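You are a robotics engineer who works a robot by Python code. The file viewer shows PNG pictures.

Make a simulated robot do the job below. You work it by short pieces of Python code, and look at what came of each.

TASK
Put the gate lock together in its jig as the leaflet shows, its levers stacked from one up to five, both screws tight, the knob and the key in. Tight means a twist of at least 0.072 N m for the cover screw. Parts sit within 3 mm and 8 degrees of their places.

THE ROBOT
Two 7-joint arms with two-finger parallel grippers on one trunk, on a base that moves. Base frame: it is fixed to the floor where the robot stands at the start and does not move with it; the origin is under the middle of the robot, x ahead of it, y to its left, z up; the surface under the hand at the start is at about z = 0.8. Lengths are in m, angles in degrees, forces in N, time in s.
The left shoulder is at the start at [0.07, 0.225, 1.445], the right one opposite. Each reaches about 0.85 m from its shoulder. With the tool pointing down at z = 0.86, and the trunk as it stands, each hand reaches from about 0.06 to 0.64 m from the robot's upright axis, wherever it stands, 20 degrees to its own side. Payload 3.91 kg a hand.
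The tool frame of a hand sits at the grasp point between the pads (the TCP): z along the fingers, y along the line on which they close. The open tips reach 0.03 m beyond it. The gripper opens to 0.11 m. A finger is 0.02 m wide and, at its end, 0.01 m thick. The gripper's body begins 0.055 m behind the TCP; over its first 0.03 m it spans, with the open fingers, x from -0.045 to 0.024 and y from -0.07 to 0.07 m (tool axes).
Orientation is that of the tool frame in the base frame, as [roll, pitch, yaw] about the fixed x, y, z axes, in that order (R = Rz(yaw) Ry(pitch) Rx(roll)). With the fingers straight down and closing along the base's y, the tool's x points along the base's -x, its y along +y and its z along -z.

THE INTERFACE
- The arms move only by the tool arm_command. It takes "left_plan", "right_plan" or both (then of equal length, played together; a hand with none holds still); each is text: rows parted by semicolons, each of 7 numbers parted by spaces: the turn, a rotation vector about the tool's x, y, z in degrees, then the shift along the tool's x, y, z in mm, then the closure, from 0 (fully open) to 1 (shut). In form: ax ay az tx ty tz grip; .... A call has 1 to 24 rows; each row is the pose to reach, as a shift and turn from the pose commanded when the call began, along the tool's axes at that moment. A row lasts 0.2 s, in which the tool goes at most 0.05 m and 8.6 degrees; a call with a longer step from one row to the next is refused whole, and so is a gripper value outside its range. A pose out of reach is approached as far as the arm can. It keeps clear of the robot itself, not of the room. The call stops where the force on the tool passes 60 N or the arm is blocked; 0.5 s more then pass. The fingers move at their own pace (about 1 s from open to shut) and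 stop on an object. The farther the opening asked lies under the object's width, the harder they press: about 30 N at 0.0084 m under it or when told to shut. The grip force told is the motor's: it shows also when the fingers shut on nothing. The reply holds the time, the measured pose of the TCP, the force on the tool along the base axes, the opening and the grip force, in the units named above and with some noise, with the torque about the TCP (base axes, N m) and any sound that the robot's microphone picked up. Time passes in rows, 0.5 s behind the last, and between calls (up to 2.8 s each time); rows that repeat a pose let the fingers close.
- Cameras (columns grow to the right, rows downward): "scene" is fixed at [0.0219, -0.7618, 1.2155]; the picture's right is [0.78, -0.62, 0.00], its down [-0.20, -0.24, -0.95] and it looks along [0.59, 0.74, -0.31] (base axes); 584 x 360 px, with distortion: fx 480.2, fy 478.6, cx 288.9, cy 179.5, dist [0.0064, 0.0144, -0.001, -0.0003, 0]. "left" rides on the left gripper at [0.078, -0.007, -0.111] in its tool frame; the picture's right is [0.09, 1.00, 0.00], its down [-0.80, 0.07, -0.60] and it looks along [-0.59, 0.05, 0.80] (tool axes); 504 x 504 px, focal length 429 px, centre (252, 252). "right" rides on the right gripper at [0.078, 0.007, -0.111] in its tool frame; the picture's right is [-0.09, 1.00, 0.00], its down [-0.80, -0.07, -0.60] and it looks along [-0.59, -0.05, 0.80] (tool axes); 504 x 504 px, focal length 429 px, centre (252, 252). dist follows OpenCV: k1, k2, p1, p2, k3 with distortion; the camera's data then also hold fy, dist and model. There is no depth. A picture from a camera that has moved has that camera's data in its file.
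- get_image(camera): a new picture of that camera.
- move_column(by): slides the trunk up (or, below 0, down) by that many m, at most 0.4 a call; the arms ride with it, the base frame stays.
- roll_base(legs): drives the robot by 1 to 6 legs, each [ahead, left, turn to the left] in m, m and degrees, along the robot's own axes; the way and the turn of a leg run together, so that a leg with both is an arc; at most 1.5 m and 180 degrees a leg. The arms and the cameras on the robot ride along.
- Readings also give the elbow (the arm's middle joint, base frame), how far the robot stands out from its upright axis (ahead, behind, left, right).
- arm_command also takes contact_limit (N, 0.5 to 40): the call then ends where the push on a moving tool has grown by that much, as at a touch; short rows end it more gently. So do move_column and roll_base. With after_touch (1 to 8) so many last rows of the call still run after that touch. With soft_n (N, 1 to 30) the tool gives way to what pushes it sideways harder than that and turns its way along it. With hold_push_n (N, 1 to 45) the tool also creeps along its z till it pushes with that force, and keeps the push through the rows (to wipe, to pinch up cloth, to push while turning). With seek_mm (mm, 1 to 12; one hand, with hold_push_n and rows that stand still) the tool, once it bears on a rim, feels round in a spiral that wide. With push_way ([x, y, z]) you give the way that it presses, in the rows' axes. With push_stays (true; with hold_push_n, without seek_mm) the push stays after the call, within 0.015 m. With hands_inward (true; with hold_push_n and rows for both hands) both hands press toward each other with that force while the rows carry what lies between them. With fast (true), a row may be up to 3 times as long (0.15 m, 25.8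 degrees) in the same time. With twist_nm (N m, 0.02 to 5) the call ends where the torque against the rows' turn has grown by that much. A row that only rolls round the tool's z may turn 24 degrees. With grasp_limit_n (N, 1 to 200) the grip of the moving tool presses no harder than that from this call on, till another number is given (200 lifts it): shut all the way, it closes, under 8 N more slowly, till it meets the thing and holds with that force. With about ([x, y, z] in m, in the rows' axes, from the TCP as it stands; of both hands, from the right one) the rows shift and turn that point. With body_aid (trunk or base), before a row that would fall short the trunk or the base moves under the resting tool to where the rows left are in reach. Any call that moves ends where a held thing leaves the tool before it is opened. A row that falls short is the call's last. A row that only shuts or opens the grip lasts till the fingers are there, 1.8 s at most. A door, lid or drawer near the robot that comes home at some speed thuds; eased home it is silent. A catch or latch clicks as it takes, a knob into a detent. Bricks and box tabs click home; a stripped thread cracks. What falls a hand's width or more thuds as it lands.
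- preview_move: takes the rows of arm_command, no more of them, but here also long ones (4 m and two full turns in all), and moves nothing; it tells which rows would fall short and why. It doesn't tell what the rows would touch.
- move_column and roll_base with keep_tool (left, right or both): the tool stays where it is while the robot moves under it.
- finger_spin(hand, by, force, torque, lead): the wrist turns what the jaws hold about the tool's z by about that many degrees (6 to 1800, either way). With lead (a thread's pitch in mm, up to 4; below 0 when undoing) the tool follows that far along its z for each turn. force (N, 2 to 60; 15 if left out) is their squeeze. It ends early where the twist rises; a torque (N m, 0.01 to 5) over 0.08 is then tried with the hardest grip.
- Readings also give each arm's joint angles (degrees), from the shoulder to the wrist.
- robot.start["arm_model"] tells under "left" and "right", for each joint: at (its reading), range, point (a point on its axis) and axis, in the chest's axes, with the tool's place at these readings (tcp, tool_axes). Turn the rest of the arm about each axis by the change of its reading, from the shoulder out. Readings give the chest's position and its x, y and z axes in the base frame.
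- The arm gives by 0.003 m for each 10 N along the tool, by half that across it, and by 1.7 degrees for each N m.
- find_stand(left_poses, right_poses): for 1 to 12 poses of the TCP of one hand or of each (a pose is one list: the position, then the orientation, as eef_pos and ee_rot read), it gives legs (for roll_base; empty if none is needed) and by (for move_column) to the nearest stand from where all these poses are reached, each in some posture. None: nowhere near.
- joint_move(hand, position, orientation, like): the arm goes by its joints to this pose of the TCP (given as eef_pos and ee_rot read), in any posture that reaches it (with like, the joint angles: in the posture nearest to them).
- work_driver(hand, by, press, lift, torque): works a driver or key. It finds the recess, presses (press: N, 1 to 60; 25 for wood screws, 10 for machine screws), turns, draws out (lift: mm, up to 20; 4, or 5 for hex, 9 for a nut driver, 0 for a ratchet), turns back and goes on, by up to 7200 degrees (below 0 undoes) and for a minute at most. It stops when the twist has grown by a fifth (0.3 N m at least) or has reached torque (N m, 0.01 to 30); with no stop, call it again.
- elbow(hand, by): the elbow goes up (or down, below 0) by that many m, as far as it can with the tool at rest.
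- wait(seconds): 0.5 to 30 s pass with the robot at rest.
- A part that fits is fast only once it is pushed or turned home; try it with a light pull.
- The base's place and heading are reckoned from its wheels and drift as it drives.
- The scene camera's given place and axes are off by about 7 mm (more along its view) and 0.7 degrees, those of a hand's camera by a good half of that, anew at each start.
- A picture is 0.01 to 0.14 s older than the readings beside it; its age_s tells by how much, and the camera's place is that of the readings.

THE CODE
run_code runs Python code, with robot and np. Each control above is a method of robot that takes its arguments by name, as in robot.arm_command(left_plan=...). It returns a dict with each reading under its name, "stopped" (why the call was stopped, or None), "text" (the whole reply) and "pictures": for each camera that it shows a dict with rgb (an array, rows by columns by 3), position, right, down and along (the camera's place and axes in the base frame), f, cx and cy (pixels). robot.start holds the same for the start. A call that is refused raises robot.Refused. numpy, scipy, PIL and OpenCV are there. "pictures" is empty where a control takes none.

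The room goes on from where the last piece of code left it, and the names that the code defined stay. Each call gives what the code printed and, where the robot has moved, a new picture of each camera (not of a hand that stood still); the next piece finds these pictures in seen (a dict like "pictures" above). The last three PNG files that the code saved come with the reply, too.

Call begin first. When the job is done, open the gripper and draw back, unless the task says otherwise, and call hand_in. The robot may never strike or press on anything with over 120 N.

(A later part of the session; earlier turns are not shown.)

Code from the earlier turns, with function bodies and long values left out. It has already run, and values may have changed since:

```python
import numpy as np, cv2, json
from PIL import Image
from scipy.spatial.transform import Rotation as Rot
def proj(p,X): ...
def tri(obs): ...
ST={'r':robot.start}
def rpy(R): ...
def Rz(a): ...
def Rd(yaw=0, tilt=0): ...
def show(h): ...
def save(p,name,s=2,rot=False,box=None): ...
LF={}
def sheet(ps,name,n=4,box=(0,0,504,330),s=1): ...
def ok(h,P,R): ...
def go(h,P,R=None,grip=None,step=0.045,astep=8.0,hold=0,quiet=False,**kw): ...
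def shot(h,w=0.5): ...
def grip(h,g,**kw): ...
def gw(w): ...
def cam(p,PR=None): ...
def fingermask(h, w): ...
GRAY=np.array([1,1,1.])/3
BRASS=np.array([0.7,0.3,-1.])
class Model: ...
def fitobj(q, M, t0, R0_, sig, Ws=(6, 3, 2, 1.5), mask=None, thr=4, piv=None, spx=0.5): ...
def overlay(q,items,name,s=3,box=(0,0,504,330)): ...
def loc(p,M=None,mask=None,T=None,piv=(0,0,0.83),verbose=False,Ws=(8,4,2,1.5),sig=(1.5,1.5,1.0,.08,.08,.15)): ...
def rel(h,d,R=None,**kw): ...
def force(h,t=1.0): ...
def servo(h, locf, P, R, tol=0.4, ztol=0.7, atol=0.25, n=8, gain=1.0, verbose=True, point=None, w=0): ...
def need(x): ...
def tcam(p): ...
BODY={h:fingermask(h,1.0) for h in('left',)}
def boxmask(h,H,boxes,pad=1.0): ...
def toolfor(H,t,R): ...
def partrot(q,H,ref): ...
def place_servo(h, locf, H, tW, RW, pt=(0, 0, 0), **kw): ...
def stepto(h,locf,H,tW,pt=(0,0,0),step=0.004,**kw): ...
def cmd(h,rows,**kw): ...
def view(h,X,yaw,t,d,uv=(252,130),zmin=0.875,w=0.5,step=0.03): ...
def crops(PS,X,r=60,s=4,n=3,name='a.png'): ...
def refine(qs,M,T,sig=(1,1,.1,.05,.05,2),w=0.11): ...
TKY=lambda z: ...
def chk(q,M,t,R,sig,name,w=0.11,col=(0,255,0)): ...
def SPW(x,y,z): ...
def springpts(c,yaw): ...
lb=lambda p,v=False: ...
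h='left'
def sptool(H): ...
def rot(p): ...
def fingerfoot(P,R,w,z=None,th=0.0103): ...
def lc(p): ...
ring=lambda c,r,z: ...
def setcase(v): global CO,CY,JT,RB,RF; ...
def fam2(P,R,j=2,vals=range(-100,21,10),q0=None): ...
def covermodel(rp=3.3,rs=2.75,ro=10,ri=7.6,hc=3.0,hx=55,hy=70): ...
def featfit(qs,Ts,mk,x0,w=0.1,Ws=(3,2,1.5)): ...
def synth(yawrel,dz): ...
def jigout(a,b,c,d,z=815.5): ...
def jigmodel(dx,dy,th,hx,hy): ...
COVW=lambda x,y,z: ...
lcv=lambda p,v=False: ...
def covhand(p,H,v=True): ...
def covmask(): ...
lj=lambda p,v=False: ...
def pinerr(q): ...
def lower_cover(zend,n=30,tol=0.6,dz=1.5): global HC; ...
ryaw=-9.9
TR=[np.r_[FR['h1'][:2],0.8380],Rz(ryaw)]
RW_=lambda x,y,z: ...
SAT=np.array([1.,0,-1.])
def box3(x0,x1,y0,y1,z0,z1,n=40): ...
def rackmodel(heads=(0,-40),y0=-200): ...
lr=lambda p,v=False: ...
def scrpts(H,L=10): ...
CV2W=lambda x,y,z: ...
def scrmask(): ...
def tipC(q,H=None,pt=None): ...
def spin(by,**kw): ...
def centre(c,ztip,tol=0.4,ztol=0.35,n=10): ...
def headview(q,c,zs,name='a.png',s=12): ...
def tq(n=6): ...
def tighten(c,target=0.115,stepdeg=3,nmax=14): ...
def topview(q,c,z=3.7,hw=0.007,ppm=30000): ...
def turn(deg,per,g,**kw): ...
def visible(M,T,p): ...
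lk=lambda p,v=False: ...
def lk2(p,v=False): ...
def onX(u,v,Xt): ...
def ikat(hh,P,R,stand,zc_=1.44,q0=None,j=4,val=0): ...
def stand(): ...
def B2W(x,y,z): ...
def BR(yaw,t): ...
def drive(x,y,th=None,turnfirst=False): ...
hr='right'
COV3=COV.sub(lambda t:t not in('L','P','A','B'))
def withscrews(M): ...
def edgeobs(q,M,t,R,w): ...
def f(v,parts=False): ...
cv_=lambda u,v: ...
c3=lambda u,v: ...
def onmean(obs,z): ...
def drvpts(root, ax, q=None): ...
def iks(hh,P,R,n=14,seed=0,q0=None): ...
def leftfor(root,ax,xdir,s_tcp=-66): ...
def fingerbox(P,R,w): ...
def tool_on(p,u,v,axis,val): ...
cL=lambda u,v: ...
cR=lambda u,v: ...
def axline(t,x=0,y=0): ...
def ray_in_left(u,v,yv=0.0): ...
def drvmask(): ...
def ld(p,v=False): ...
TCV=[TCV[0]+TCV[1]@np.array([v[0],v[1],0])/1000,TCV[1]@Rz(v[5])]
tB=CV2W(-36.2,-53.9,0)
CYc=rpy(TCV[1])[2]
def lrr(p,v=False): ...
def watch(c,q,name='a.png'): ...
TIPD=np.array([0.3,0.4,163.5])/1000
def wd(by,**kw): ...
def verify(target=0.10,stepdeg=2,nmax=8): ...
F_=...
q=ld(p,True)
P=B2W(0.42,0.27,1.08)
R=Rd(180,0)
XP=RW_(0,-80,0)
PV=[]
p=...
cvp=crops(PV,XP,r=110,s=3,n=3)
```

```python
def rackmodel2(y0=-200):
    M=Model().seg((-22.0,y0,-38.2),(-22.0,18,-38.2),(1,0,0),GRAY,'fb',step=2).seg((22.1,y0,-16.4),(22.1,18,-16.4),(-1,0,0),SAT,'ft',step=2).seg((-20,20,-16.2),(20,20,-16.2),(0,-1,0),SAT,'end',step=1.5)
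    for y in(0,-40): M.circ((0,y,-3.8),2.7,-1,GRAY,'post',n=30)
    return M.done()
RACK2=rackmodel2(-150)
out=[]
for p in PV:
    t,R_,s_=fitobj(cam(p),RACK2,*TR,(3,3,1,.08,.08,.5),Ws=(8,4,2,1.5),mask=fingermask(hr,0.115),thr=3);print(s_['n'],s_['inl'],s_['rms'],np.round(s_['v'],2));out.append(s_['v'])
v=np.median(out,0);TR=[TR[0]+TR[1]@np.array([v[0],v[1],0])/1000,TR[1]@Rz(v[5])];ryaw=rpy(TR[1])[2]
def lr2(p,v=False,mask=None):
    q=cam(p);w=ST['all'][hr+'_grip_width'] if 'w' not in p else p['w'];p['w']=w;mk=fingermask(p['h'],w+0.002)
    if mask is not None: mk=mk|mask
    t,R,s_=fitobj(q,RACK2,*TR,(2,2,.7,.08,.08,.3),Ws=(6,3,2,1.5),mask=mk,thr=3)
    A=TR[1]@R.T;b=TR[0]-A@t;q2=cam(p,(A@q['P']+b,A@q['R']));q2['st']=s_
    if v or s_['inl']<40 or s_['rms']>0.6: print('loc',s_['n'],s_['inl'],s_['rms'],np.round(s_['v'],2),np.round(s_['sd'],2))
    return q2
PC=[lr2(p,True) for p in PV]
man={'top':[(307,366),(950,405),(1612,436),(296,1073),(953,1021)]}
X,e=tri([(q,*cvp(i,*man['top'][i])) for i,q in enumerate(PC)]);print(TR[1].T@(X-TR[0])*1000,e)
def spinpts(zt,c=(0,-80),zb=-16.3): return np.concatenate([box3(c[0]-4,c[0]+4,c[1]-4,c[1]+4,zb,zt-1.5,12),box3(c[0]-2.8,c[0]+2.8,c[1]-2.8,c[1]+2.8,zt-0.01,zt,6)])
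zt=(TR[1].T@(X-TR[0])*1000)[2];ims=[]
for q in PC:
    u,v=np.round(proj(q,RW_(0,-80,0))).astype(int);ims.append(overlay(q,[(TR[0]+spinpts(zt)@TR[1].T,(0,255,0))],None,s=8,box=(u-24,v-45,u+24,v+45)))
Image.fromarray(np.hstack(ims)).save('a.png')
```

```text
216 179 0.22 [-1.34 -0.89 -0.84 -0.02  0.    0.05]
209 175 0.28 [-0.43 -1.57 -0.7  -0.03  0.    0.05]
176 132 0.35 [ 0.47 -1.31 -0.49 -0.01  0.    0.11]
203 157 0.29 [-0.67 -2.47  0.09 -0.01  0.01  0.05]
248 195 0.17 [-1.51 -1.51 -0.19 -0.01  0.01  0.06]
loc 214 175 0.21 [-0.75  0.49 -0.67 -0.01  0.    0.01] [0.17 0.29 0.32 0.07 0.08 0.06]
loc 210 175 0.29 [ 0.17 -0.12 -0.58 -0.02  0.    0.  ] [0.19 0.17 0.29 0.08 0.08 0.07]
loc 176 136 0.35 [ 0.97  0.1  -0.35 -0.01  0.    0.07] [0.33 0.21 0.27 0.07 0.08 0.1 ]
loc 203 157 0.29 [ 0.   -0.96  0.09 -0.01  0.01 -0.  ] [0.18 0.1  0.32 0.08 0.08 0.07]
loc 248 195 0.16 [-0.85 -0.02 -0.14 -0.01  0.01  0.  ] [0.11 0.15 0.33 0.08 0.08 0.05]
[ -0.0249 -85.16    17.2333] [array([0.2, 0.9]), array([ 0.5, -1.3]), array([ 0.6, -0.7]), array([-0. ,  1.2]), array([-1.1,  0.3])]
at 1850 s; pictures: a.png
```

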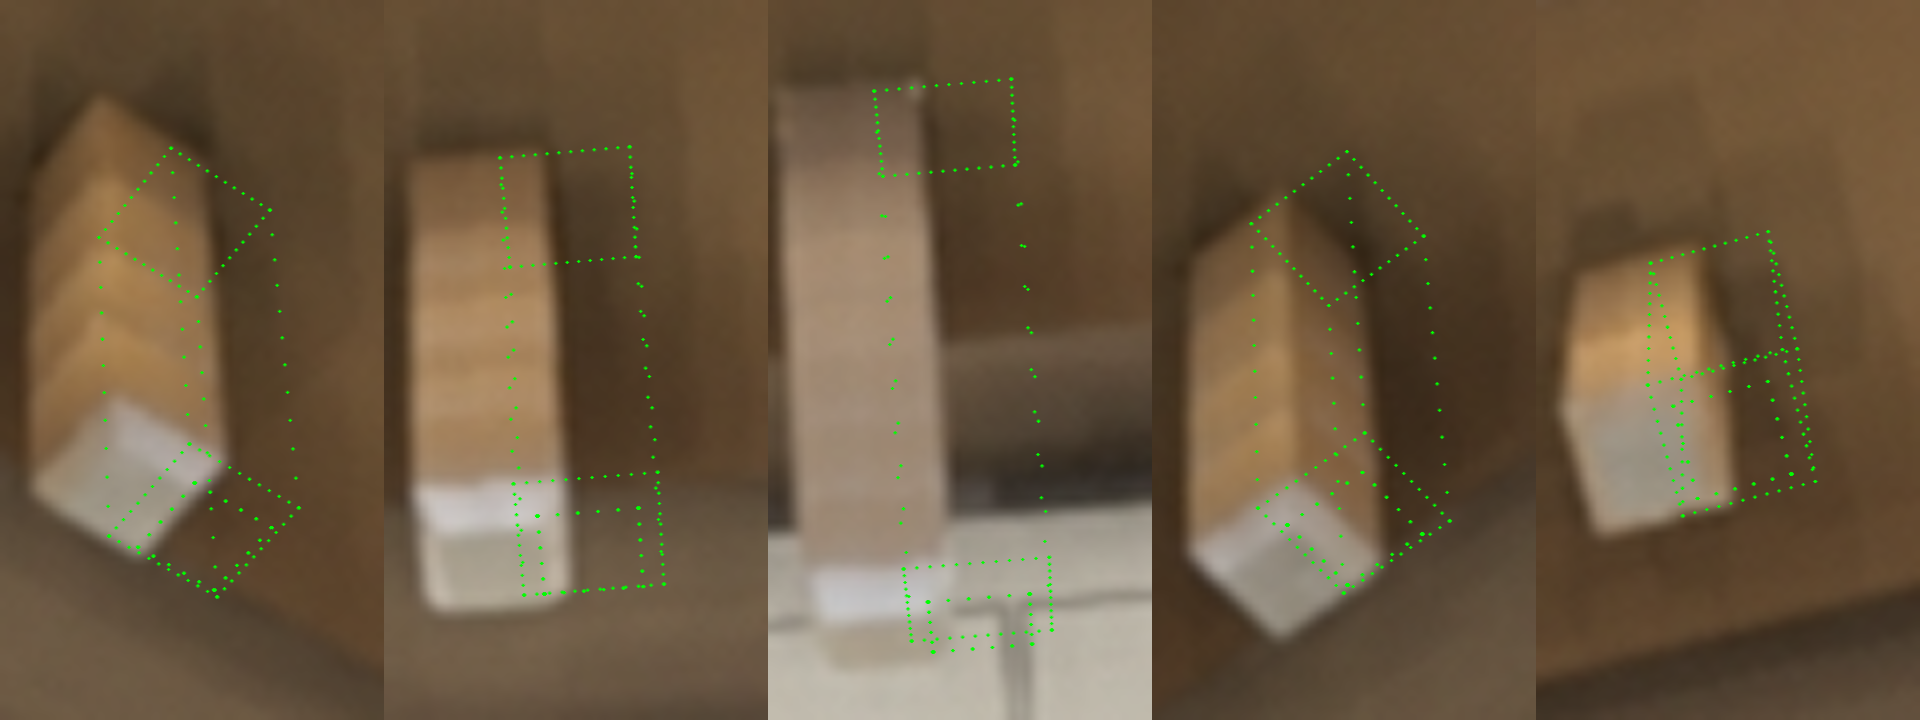

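```python
import inspect
print({k:(type(v),getattr(v,'shape',None)) for k,v in LF.items()})
import os
print([f for f in os.listdir('.') if f.endswith('.png')][:100])
p=shot(hr,0);save(p,'a.png',2)
print([m for m in dir(Model) if not m.startswith('_')])
```

```text
{(0.09, 0.22): (<class 'dict'>, None), (0.21, 0.22): (<class 'dict'>, None), (0.33, 0.22): (<class 'dict'>, None), (0.33, 0.135): (<class 'dict'>, None), (0.21, 0.135): (<class 'dict'>, None), (0.09, 0.135): (<class 'dict'>, None), (0.09, 0.052): (<class 'dict'>, None), (0.21, 0.052): (<class 'dict'>, None), (0.33, 0.052): (<class 'dict'>, None)}
['a.png', 'c.png', 'b.png']
['add', 'circ', 'done', 'rect', 'seg', 'sub']
at 1850 s; pictures: a.png
```

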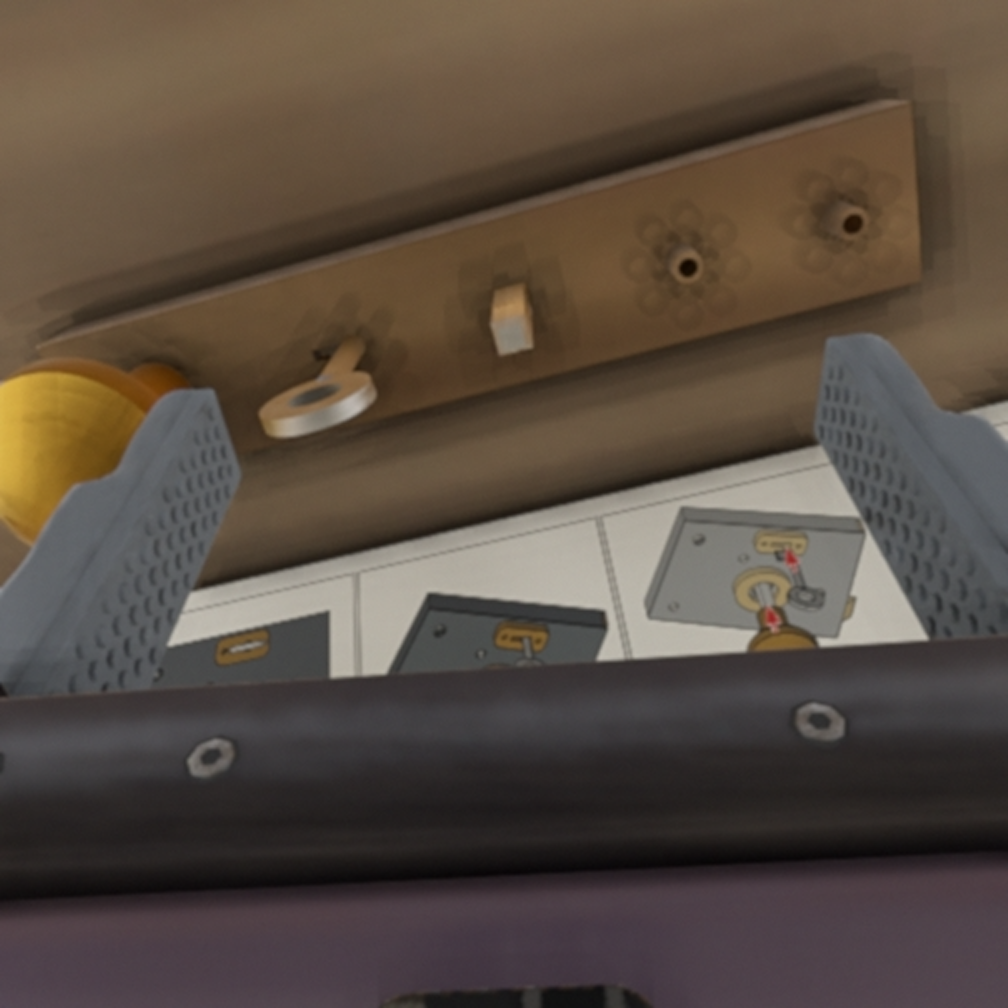

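```python
ks=[(0.09,0.135),(0.21,0.135),(0.33,0.135),(0.09,0.052),(0.21,0.052),(0.33,0.052)]
sheet([LF[k] for k in ks],'a.png',n=3,box=(0,0,504,504),s=1)
```

```text
at 1850 s; pictures: a.png
```

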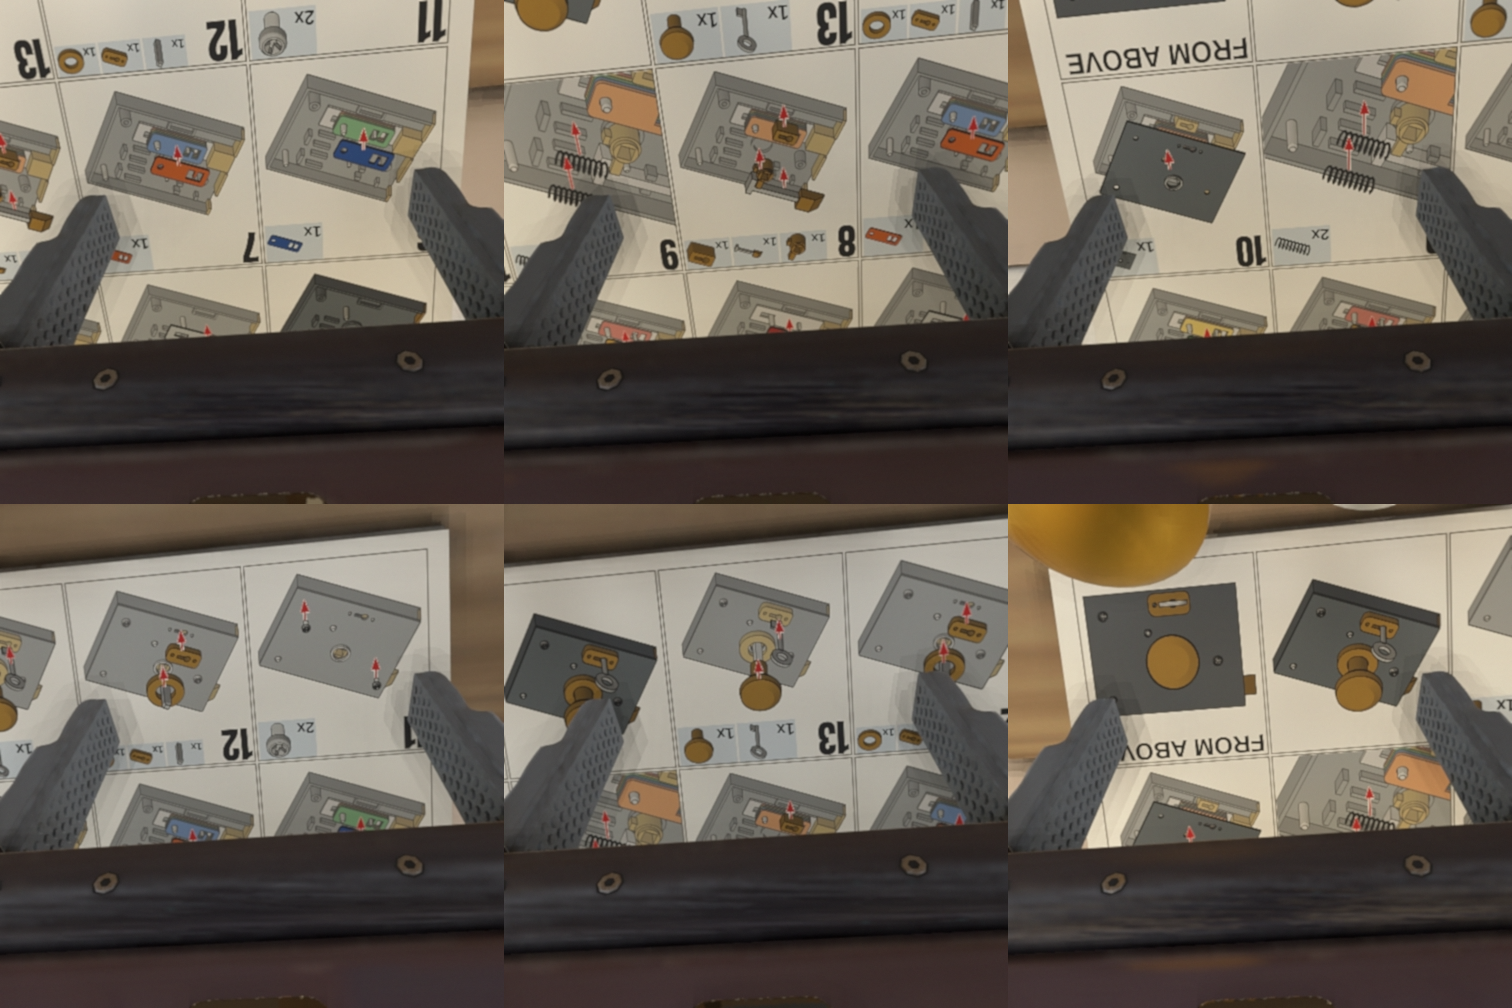

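```python
m=np.zeros((504,504),np.uint8);cv2.fillConvexPoly(m,np.array([[0,343],[504,314],[504,504],[0,504]],np.int32),1);BODY['right']=m>0
Rg=Rd(ryaw,0);Pg=RW_(0,-85.1,17.2-11+30.3);print(Pg,ryaw)
rel(hr,(0,0,10));grip(hr,gw(0.019))
P=Pg+[0,0,0.04];need(ok(hr,P,Rg));go(hr,P,Rg,step=0.02,hold=2)
p=shot(hr,0.5);q=lr2(p,True);print((Pg-q['P'])*1000,Rot.from_matrix(Rg@q['R'].T).as_rotvec(degrees=True))
overlay(q,[(TR[0]+RACK2.X@TR[1].T,(0,255,0)),(TR[0]+spinpts(17.2,(0,-85.1))@TR[1].T,(255,0,0))],'a.png',3);
```

```text
[ 0.6638 -0.3194  0.8745] -9.845857140125943
right pos [0.6666, -0.3217, 0.9146] rot [-179.8, 0.2, 170.4] F [0.6, -0.1, 0.5] T [-0.01, 0.0, 0.04] w 0.0189 gf 0.1 t 1853.0
loc 203 177 0.23 [ 0.28  0.04 -0.61 -0.03  0.01  0.03] [0.14 0.17 0.31 0.08 0.08 0.05]
[ -0.8542   3.1128 -40.7343] [ 0.0579  0.148  -0.2343]
at 1853 s; pictures: scene, right, a.png
```

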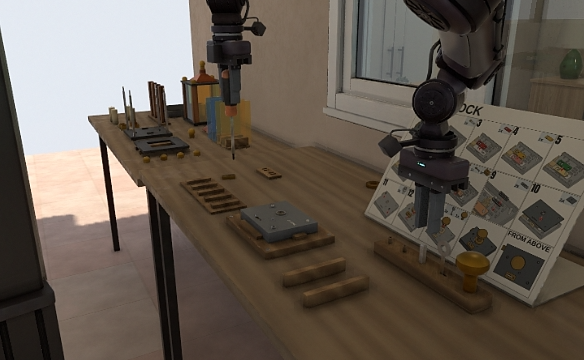

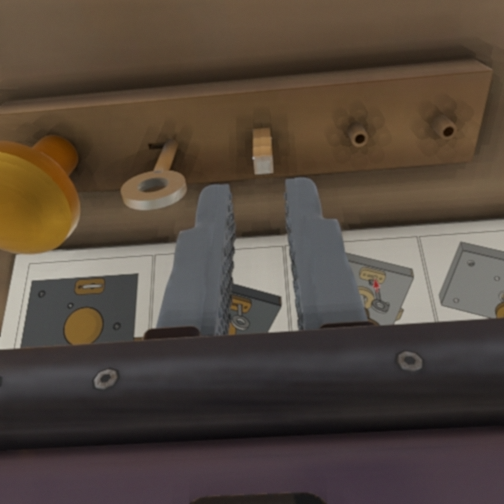

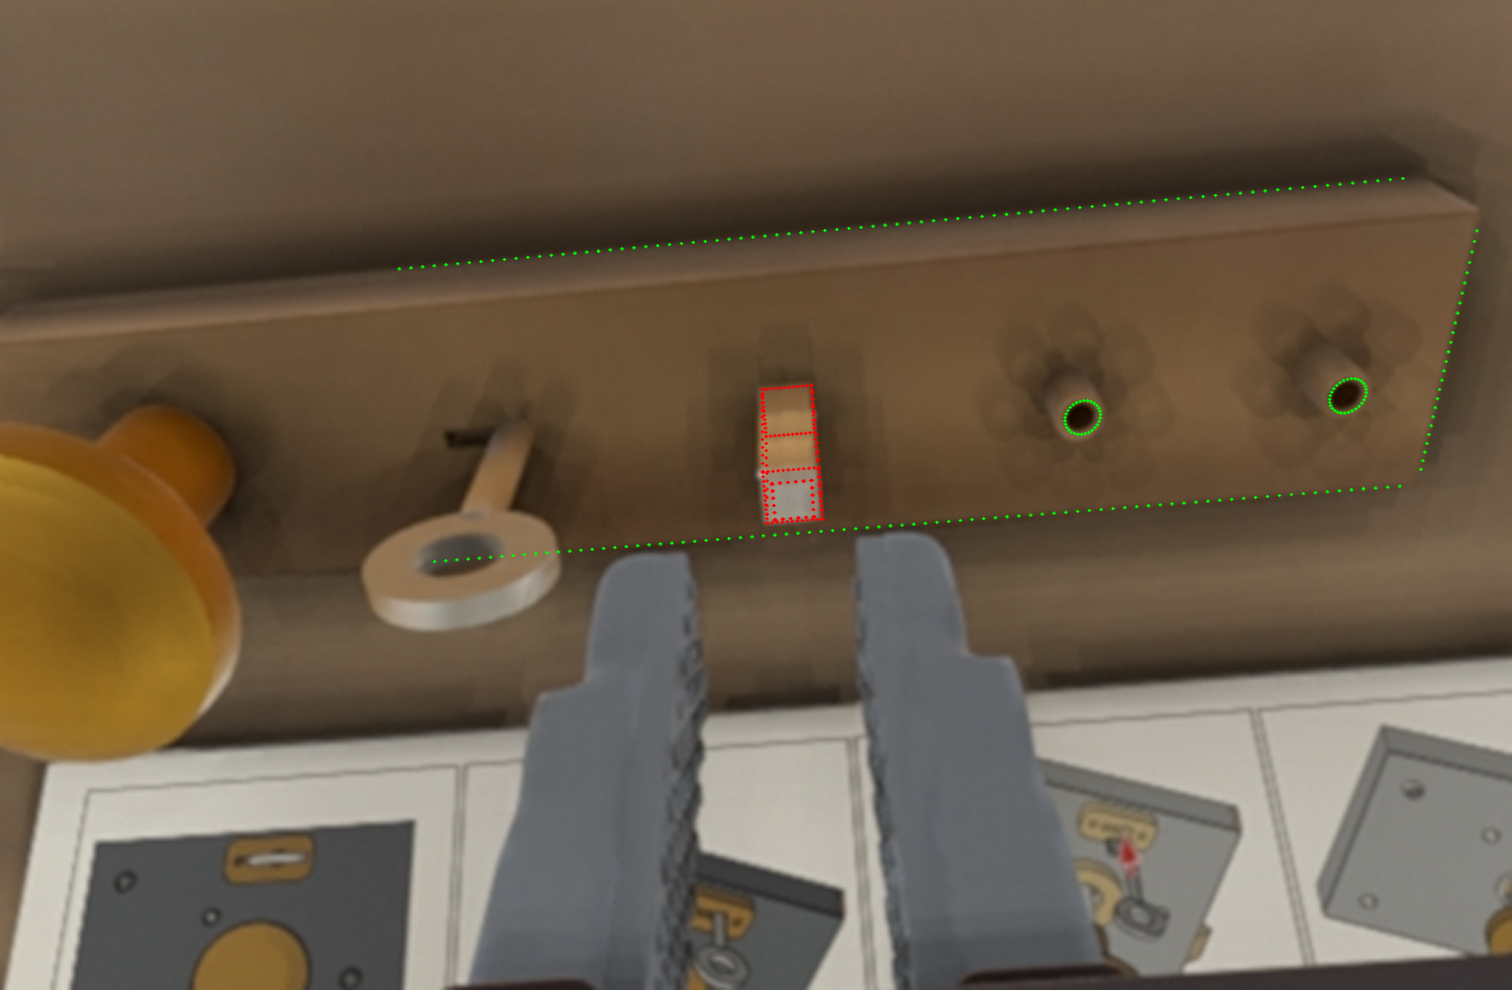

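```python
for dz in (0.022,0.012):
    q=lr2(shot(hr,0),True);r=rel(hr,(Pg+[0,0,dz]-q['P'])*1000,step=0.008,hold=2);need(not r['stopped'])
q=lr2(shot(hr,0),True);e=(Pg+[0,0,0.001]-q['P'])*1000;print(e);need(np.hypot(*e[:2])<2.5)
r=rel(hr,e,step=0.004,hold=2,contact_limit=4);need(not r['stopped'])
q,okk=servo(hr,lr2,Pg,Rg,tol=0.5,ztol=0.8,atol=0.45,gain=0.7,n=6);show(hr)
overlay(q,[(TR[0]+RACK2.X@TR[1].T,(0,255,0)),(TR[0]+spinpts(17.2,(0,-85.1))@TR[1].T,(255,0,0))],'a.png',3);
```

```text
loc 202 174 0.25 [ 0.25  0.02 -0.56 -0.03  0.01  0.04] [0.14 0.17 0.32 0.08 0.08 0.05]
loc 205 156 0.28 [-0.02 -0.9  -0.29 -0.02  0.01  0.06] [0.15 0.18 0.31 0.08 0.08 0.05]
loc 166 137 0.21 [-1.06 -0.35 -1.29 -0.    0.   -0.  ] [0.14 0.16 0.29 0.08 0.08 0.05]
[  0.2004   1.3279 -10.2506]
  servo [-1.33 -1.53 -1.81] [ 0.08  0.13 -0.2 ] 134 0.19
  servo [ 0.13  0.73 -0.39] [ 0.12  0.04 -0.15] 135 0.19
  servo [ 0.63  0.04 -0.34] [ 0.12  0.12 -0.18] 135 0.21
  servo [ 0.63 -0.35 -0.27] [ 0.11  0.12 -0.17] 133 0.18
  servo [ 0.26  0.08 -0.27] [ 0.1   0.12 -0.17] 133 0.2
right pos [0.6642, -0.3191, 0.8753] rot [-179.8, 0.1, 170.4] F [-0.3, -0.6, -0.2] T [-0.02, -0.04, -0.03] w 0.0189 gf 0.1 t 1859.5
at 1860 s; pictures: scene, right, a.png
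```

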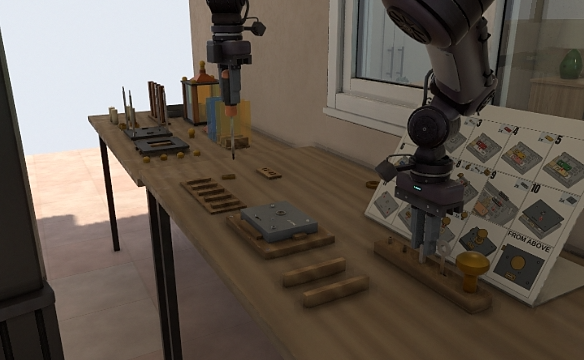

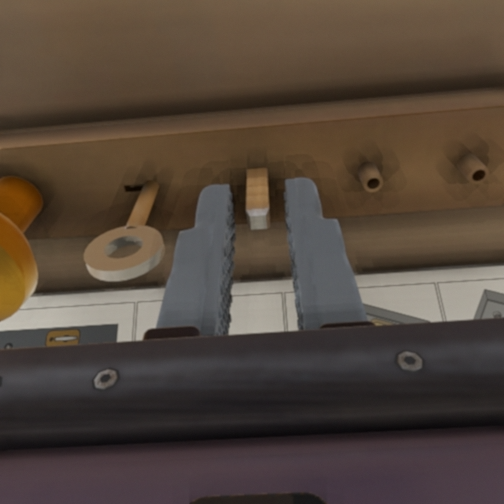

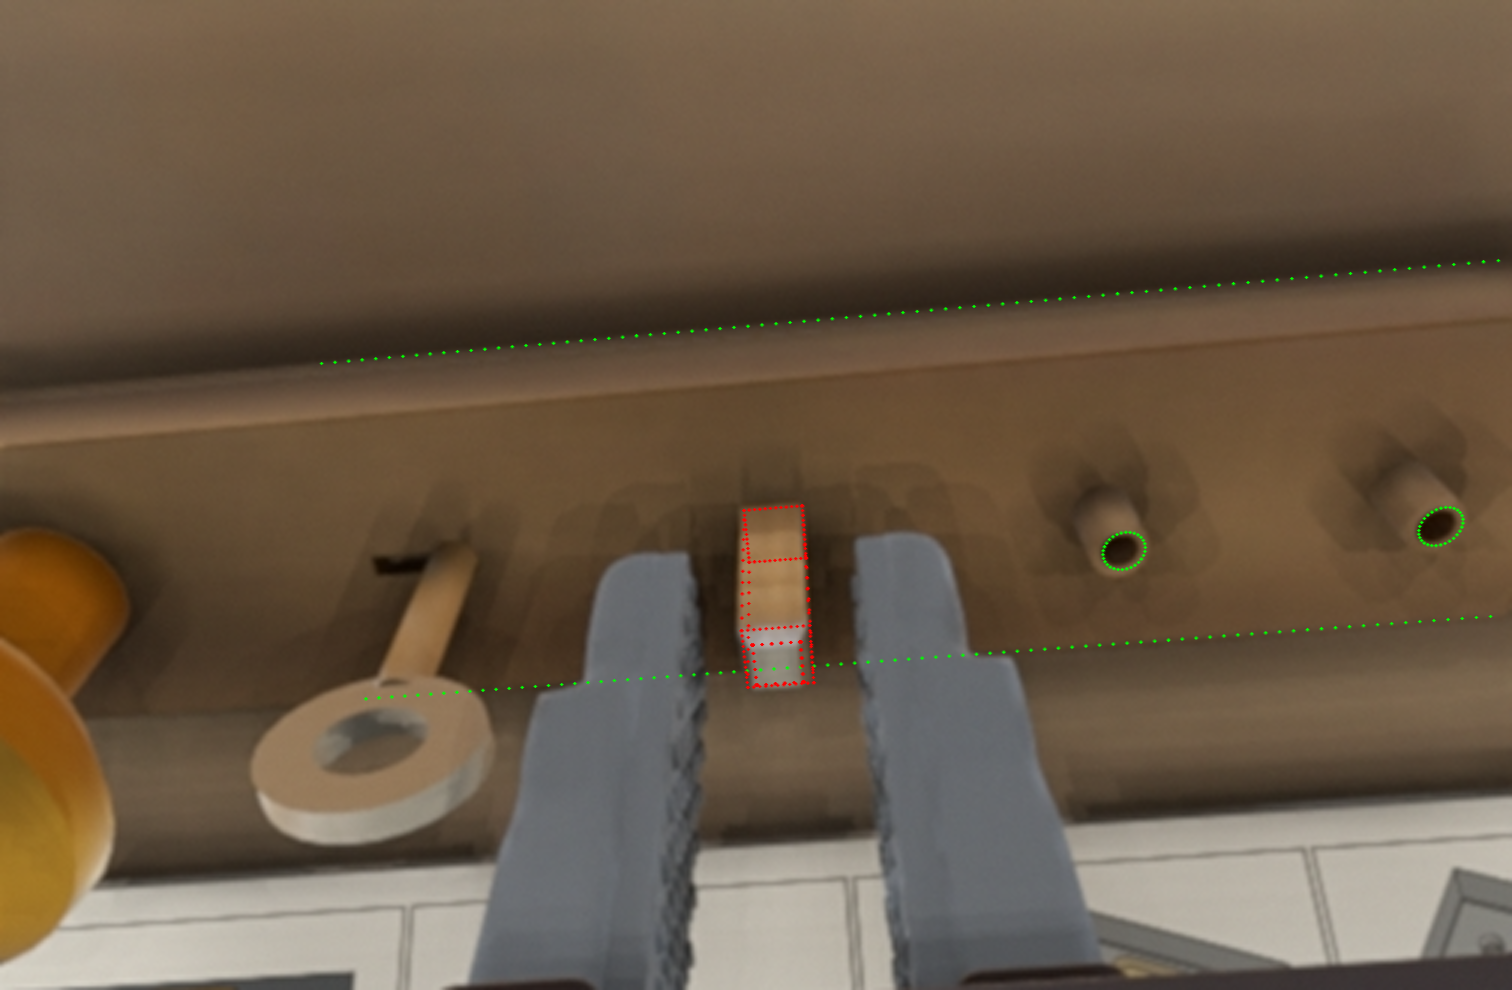

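```python
rel(hr,Rz(ryaw)@np.array([0,-0.5,0]),hold=2)
grip(hr,1.0,grasp_limit_n=25);print(force(hr,0.6));show(hr)
p=shot(hr,0);q=lr2(p,True);p0=p
ts=RW_(0,-85.3,17.2);HS=[q['R'].T@(ts-q['P']),q['R'].T@TR[1]];print(HS[0]*1000,rpy(np.diag([1,-1,-1.])@HS[1]))
PS=[p]
for i in range(4):
    r=rel(hr,(0,0,6),step=0.003,hold=2,contact_limit=8);show(hr);need(not r['stopped']);PS.append(shot(hr,0))
sheet(PS,'a.png',n=5,box=(200,130,320,260),s=3)
```

```text
[-0.6 -0.3  0.7]
right pos [0.6656, -0.32, 0.873] rot [-179.9, 0.0, 170.4] F [-0.6, -0.3, 0.7] T [0.02, -0.02, -0.03] w 0.007 gf 23.9 t 1861.8
loc 156 140 0.21 [ 0.33 -0.19 -0.59 -0.   -0.    0.11] [0.14 0.15 0.27 0.08 0.08 0.05]
[ 0.4782  0.831  19.3672] [  0.1618  -0.051  179.8506]
right pos [0.665, -0.3191, 0.88] rot [-179.8, 0.0, 170.4] F [-0.6, -0.1, 0.4] T [0.01, 0.0, 0.01] w 0.007 gf 23.4 t 1863.0
right pos [0.6649, -0.3192, 0.8865] rot [-179.9, 0.0, 170.4] F [-0.7, -0.4, 0.1] T [-0.03, 0.0, 0.0] w 0.007 gf 24.1 t 1864.2
right pos [0.6657, -0.3178, 0.894] rot [-179.9, 0.0, 170.4] F [0.2, 0.4, -0.8] T [0.0, 0.01, 0.0] w 0.007 gf 23.7 t 1865.4
right pos [0.6649, -0.3186, 0.8982] rot [-179.9, 0.0, 170.4] F [-0.8, -0.5, -1.0] T [-0.03, 0.0, -0.01] w 0.007 gf 23.6 t 1866.6
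at 1867 s; pictures: scene, right, a.png
```

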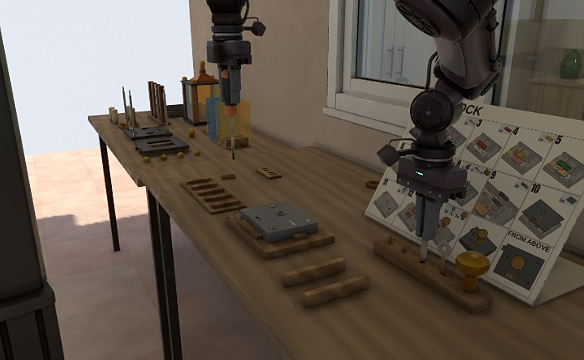

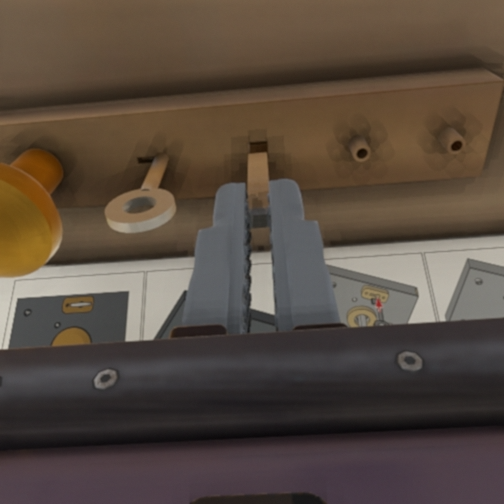

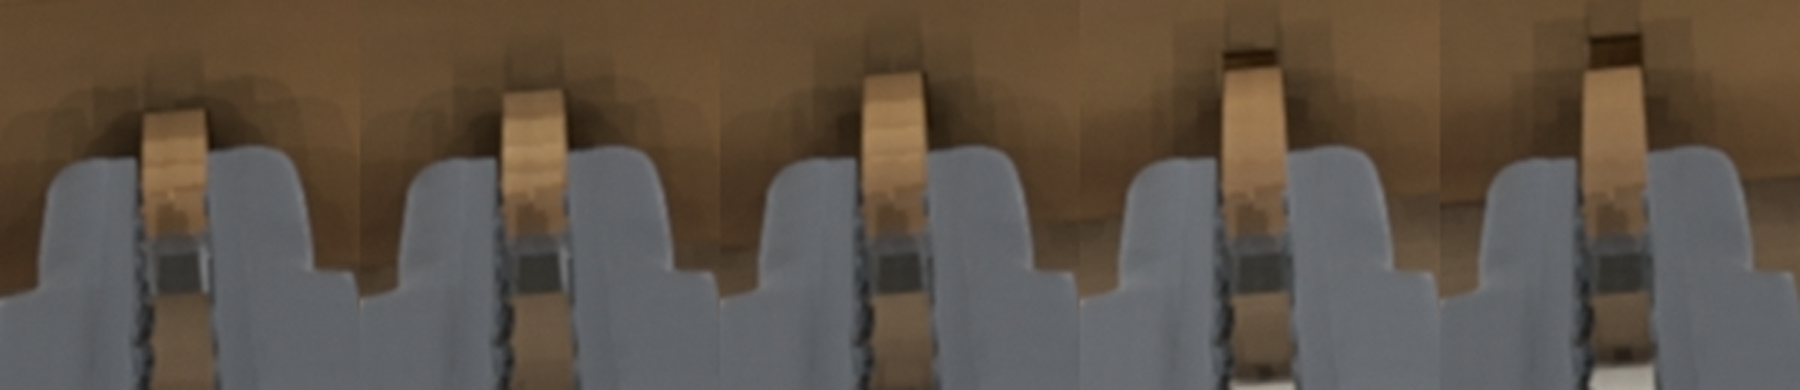

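```python
rel(hr,(0,0,50),step=0.015)
RWs=TCV[1];HS[0][1]=0.0;print(CYc)
tW=CV2W(9.7,6.1,48+28)
P,R=toolfor(HS,tW,RWs);print(P,rpy(R));need(ok(hr,P+[0,0,0.015],R))
r=go(hr,P+[0,0,0.015],R,step=0.025,hold=1);need(not r['stopped'] and not r['short'])
r=go(hr,P,R,step=0.01,hold=2);print(ST['all'][hr+'_joint angles'])
p=shot(hr,0.5)
tq_=tcam(p)
im=overlay(tq_,[],None,8,(220,120,300,240));im2=overlay(tq_,[(HS[0]+box3(-4,4,-4,4,-46.5,-1.5,20)@HS[1].T,(255,0,0))],None,8,(220,120,300,240))
Image.fromarray(np.hstack([im,im2])).save('a.png')
```

```text
-10.350122349432251
[ 0.5853 -0.0192  0.9333] [-179.8383   -0.0514  169.7991]
right pos [0.585, -0.0192, 0.9461] rot [-179.9, 0.1, 170.3] F [0.6, 0.3, 0.1] T [0.01, -0.03, 0.03] w 0.007 gf 23.1 t 1871.1
right pos [0.5856, -0.0196, 0.9321] rot [-179.8, 0.0, 170.0] F [0.4, -0.1, 0.0] T [0.03, 0.01, 0.0] w 0.007 gf 23.8 t 1872.1
[47.5, -8.0, -73.8, 50.0, -73.4, -44.9, 145.7]
at 1873 s; pictures: scene, right, a.png
```

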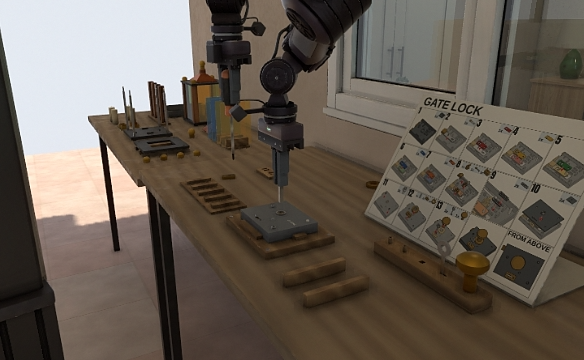

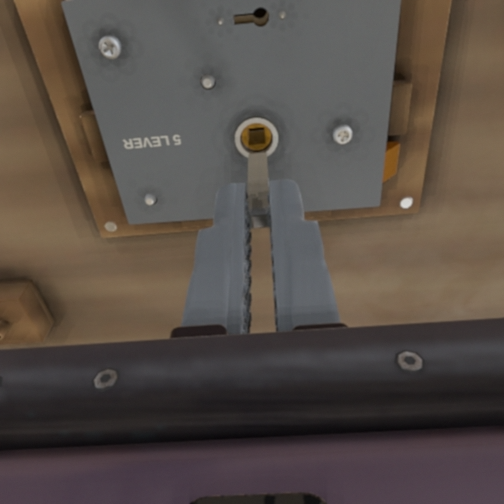

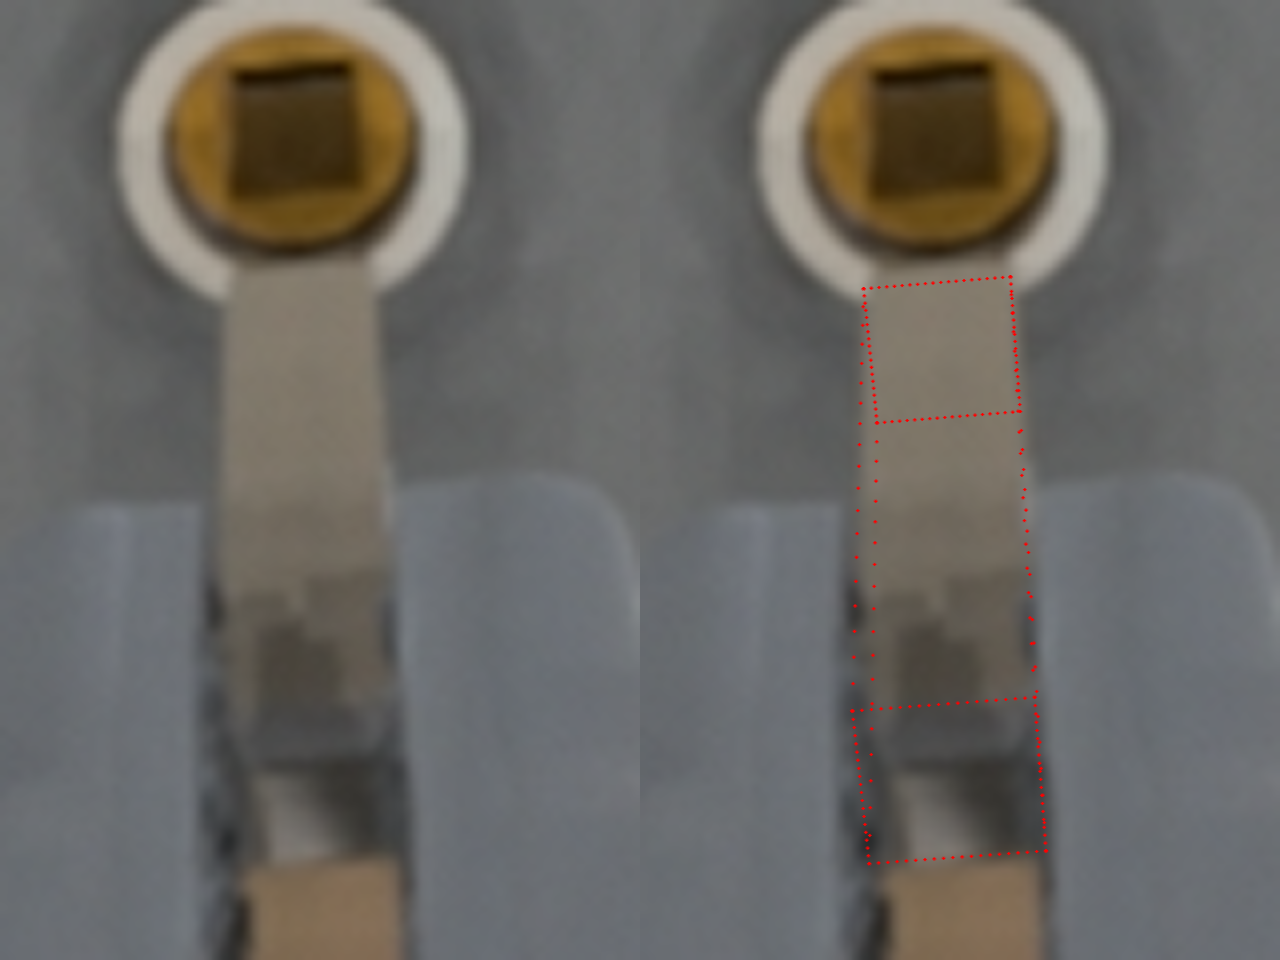

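```python
def lsp(p,v=False):
    return loc(p,visible(COV3,TCV,p),T=TCV,piv=(0,0,0),mask=boxmask(hr,HS,[(-4,4,-4,4,-51,0)],1.0),sig=(2,2,.8,.08,.08,.3),Ws=(6,3,2,1.5),verbose=v)
q=lsp(p,True)
SQ=Model().rect(-4.25,4.25,-4.25,4.25,0,-1,BRASS if 'BRASS' in globals() else GRAY,'h',step=0.5).done()
t,R,s_=fitobj(q,SQ,CV2W(9.7,6.1,-0.5),TCV[1],(1,1,.01,.01,.01,3),Ws=(3,2,1.5));print(s_['n'],s_['inl'],s_['rms'],s_['v'],s_['sd'])
overlay(q,[(TCV[0]+COV3.X@TCV[1].T,(0,255,0)),(t+SQ.X@R.T,(255,0,0))],'a.png',6,(130,0,380,220));
print(partrot(q,HS,RWs))
```

```text
loc 220 210 0.14 [-1.12 -2.06 -0.1   0.01  0.01  0.08] [0.08 0.04 0.12 0.07 0.07 0.06]
56 53 0.5 [ 0.1452 -0.1237 -0.     -0.      0.     -0.4899] [0.1117 0.099  0.01   0.01   0.01   1.7432]
[-0.0413 -0.0865  0.0341]
at 1873 s; pictures: a.png
```

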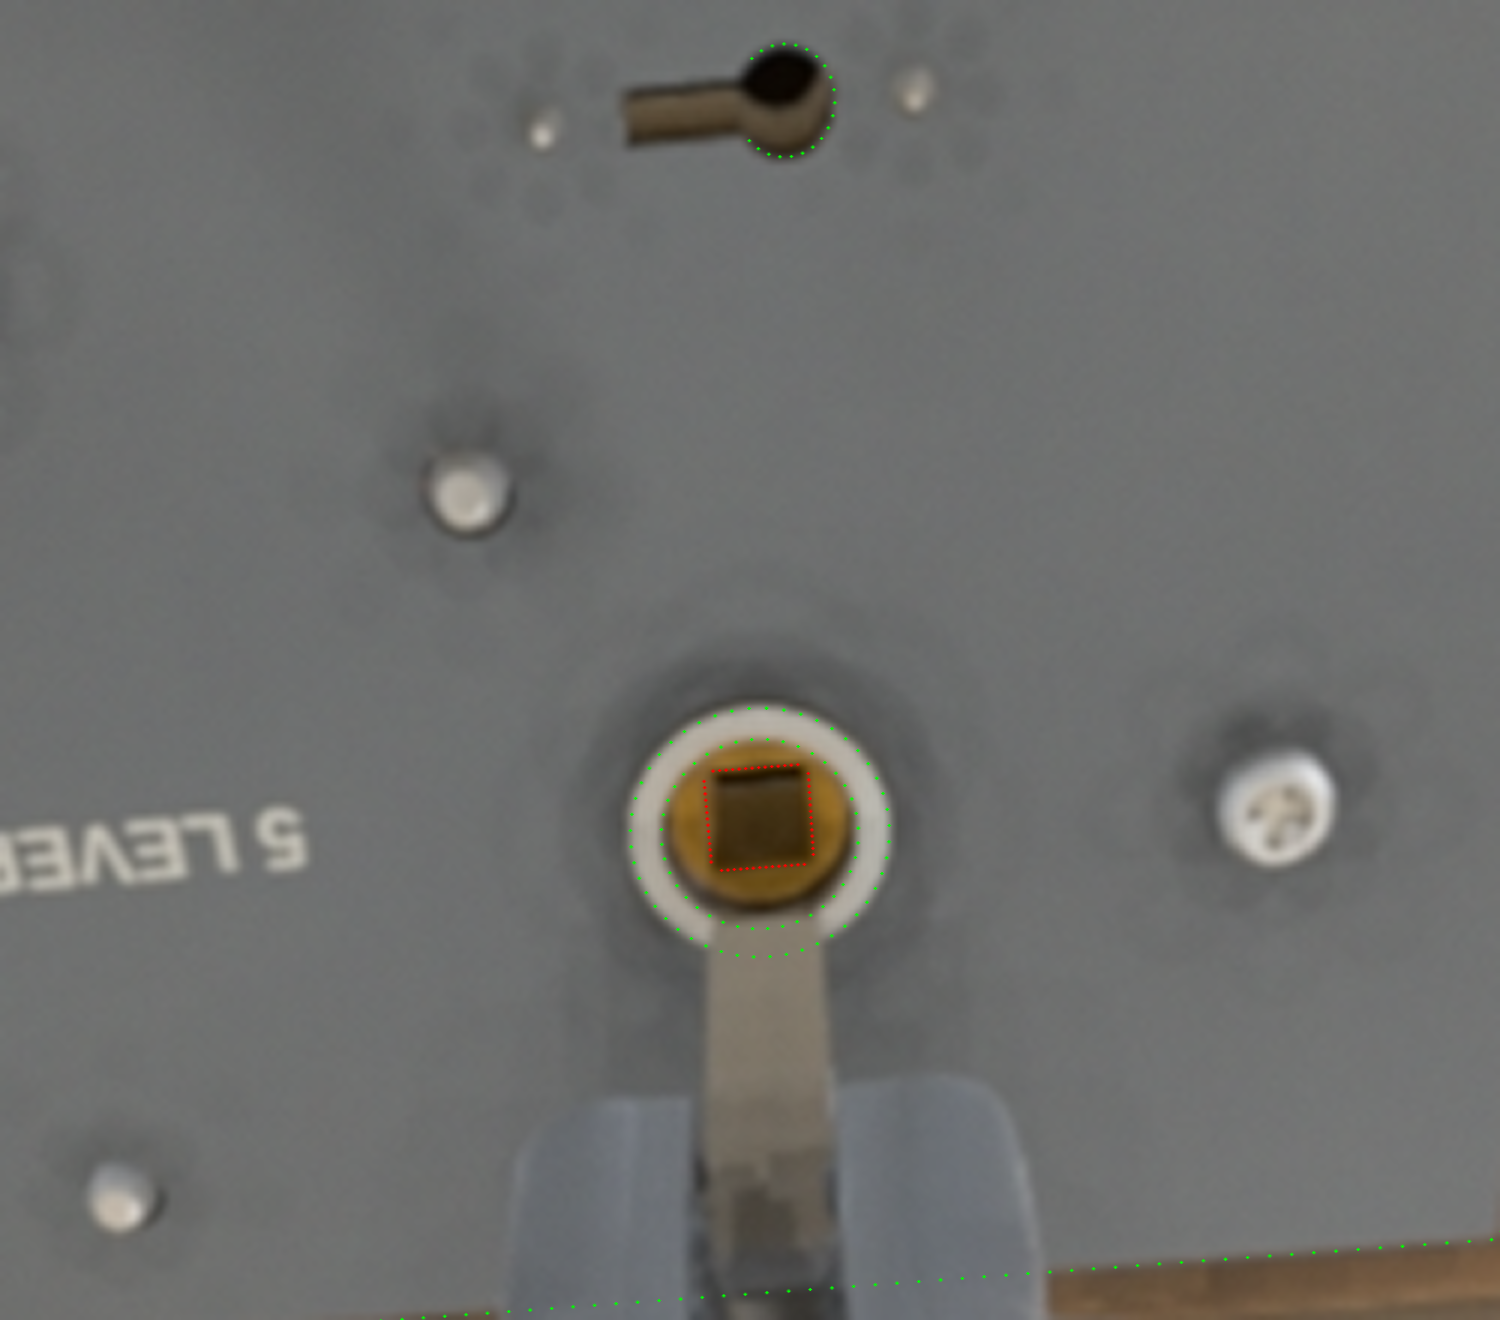

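```python
HS[0][1]=0.00015
pt=(0,0,-50)
stepto(hr,lsp,HS,CV2W(9.85,6.0,12),pt=pt,step=0.006)
q,okk=place_servo(hr,lsp,HS,CV2W(9.85,6.0,3.0),RWs,pt=pt,tol=0.45,ztol=0.8,atol=0.4,gain=0.65,n=7)
show(hr);p=shot(hr,0);q=lsp(p,True)
overlay(q,[(CV2W(9.85,6,-0.5)+SQ.X@TCV[1].T,(255,0,0))],'a.png',8,(200,100,320,240));
```

```text
servo [-0.28  0.5  -9.57] [ 0.07  0.1  -0.07] 210 0.14
  servo [-0.64  0.36 -3.39] [ 0.07  0.15 -0.02] 215 0.15
  servo [ 0.52  0.14 -0.44] [ 0.06  0.07 -0.07] 207 0.15
  servo [ 0.07  0.27 -0.24] [ 0.08  0.08 -0.04] 209 0.14
right pos [0.5853, -0.0204, 0.9105] rot [-179.8, 0.0, 170.0] F [0.3, 0.7, -0.8] T [0.03, 0.01, 0.0] w 0.007 gf 24.4 t 1876.0
loc 218 208 0.14 [-0.81 -1.93 -0.32  0.02  0.02  0.02] [0.08 0.04 0.1  0.07 0.07 0.06]
at 1876 s; pictures: scene, right, a.png
```

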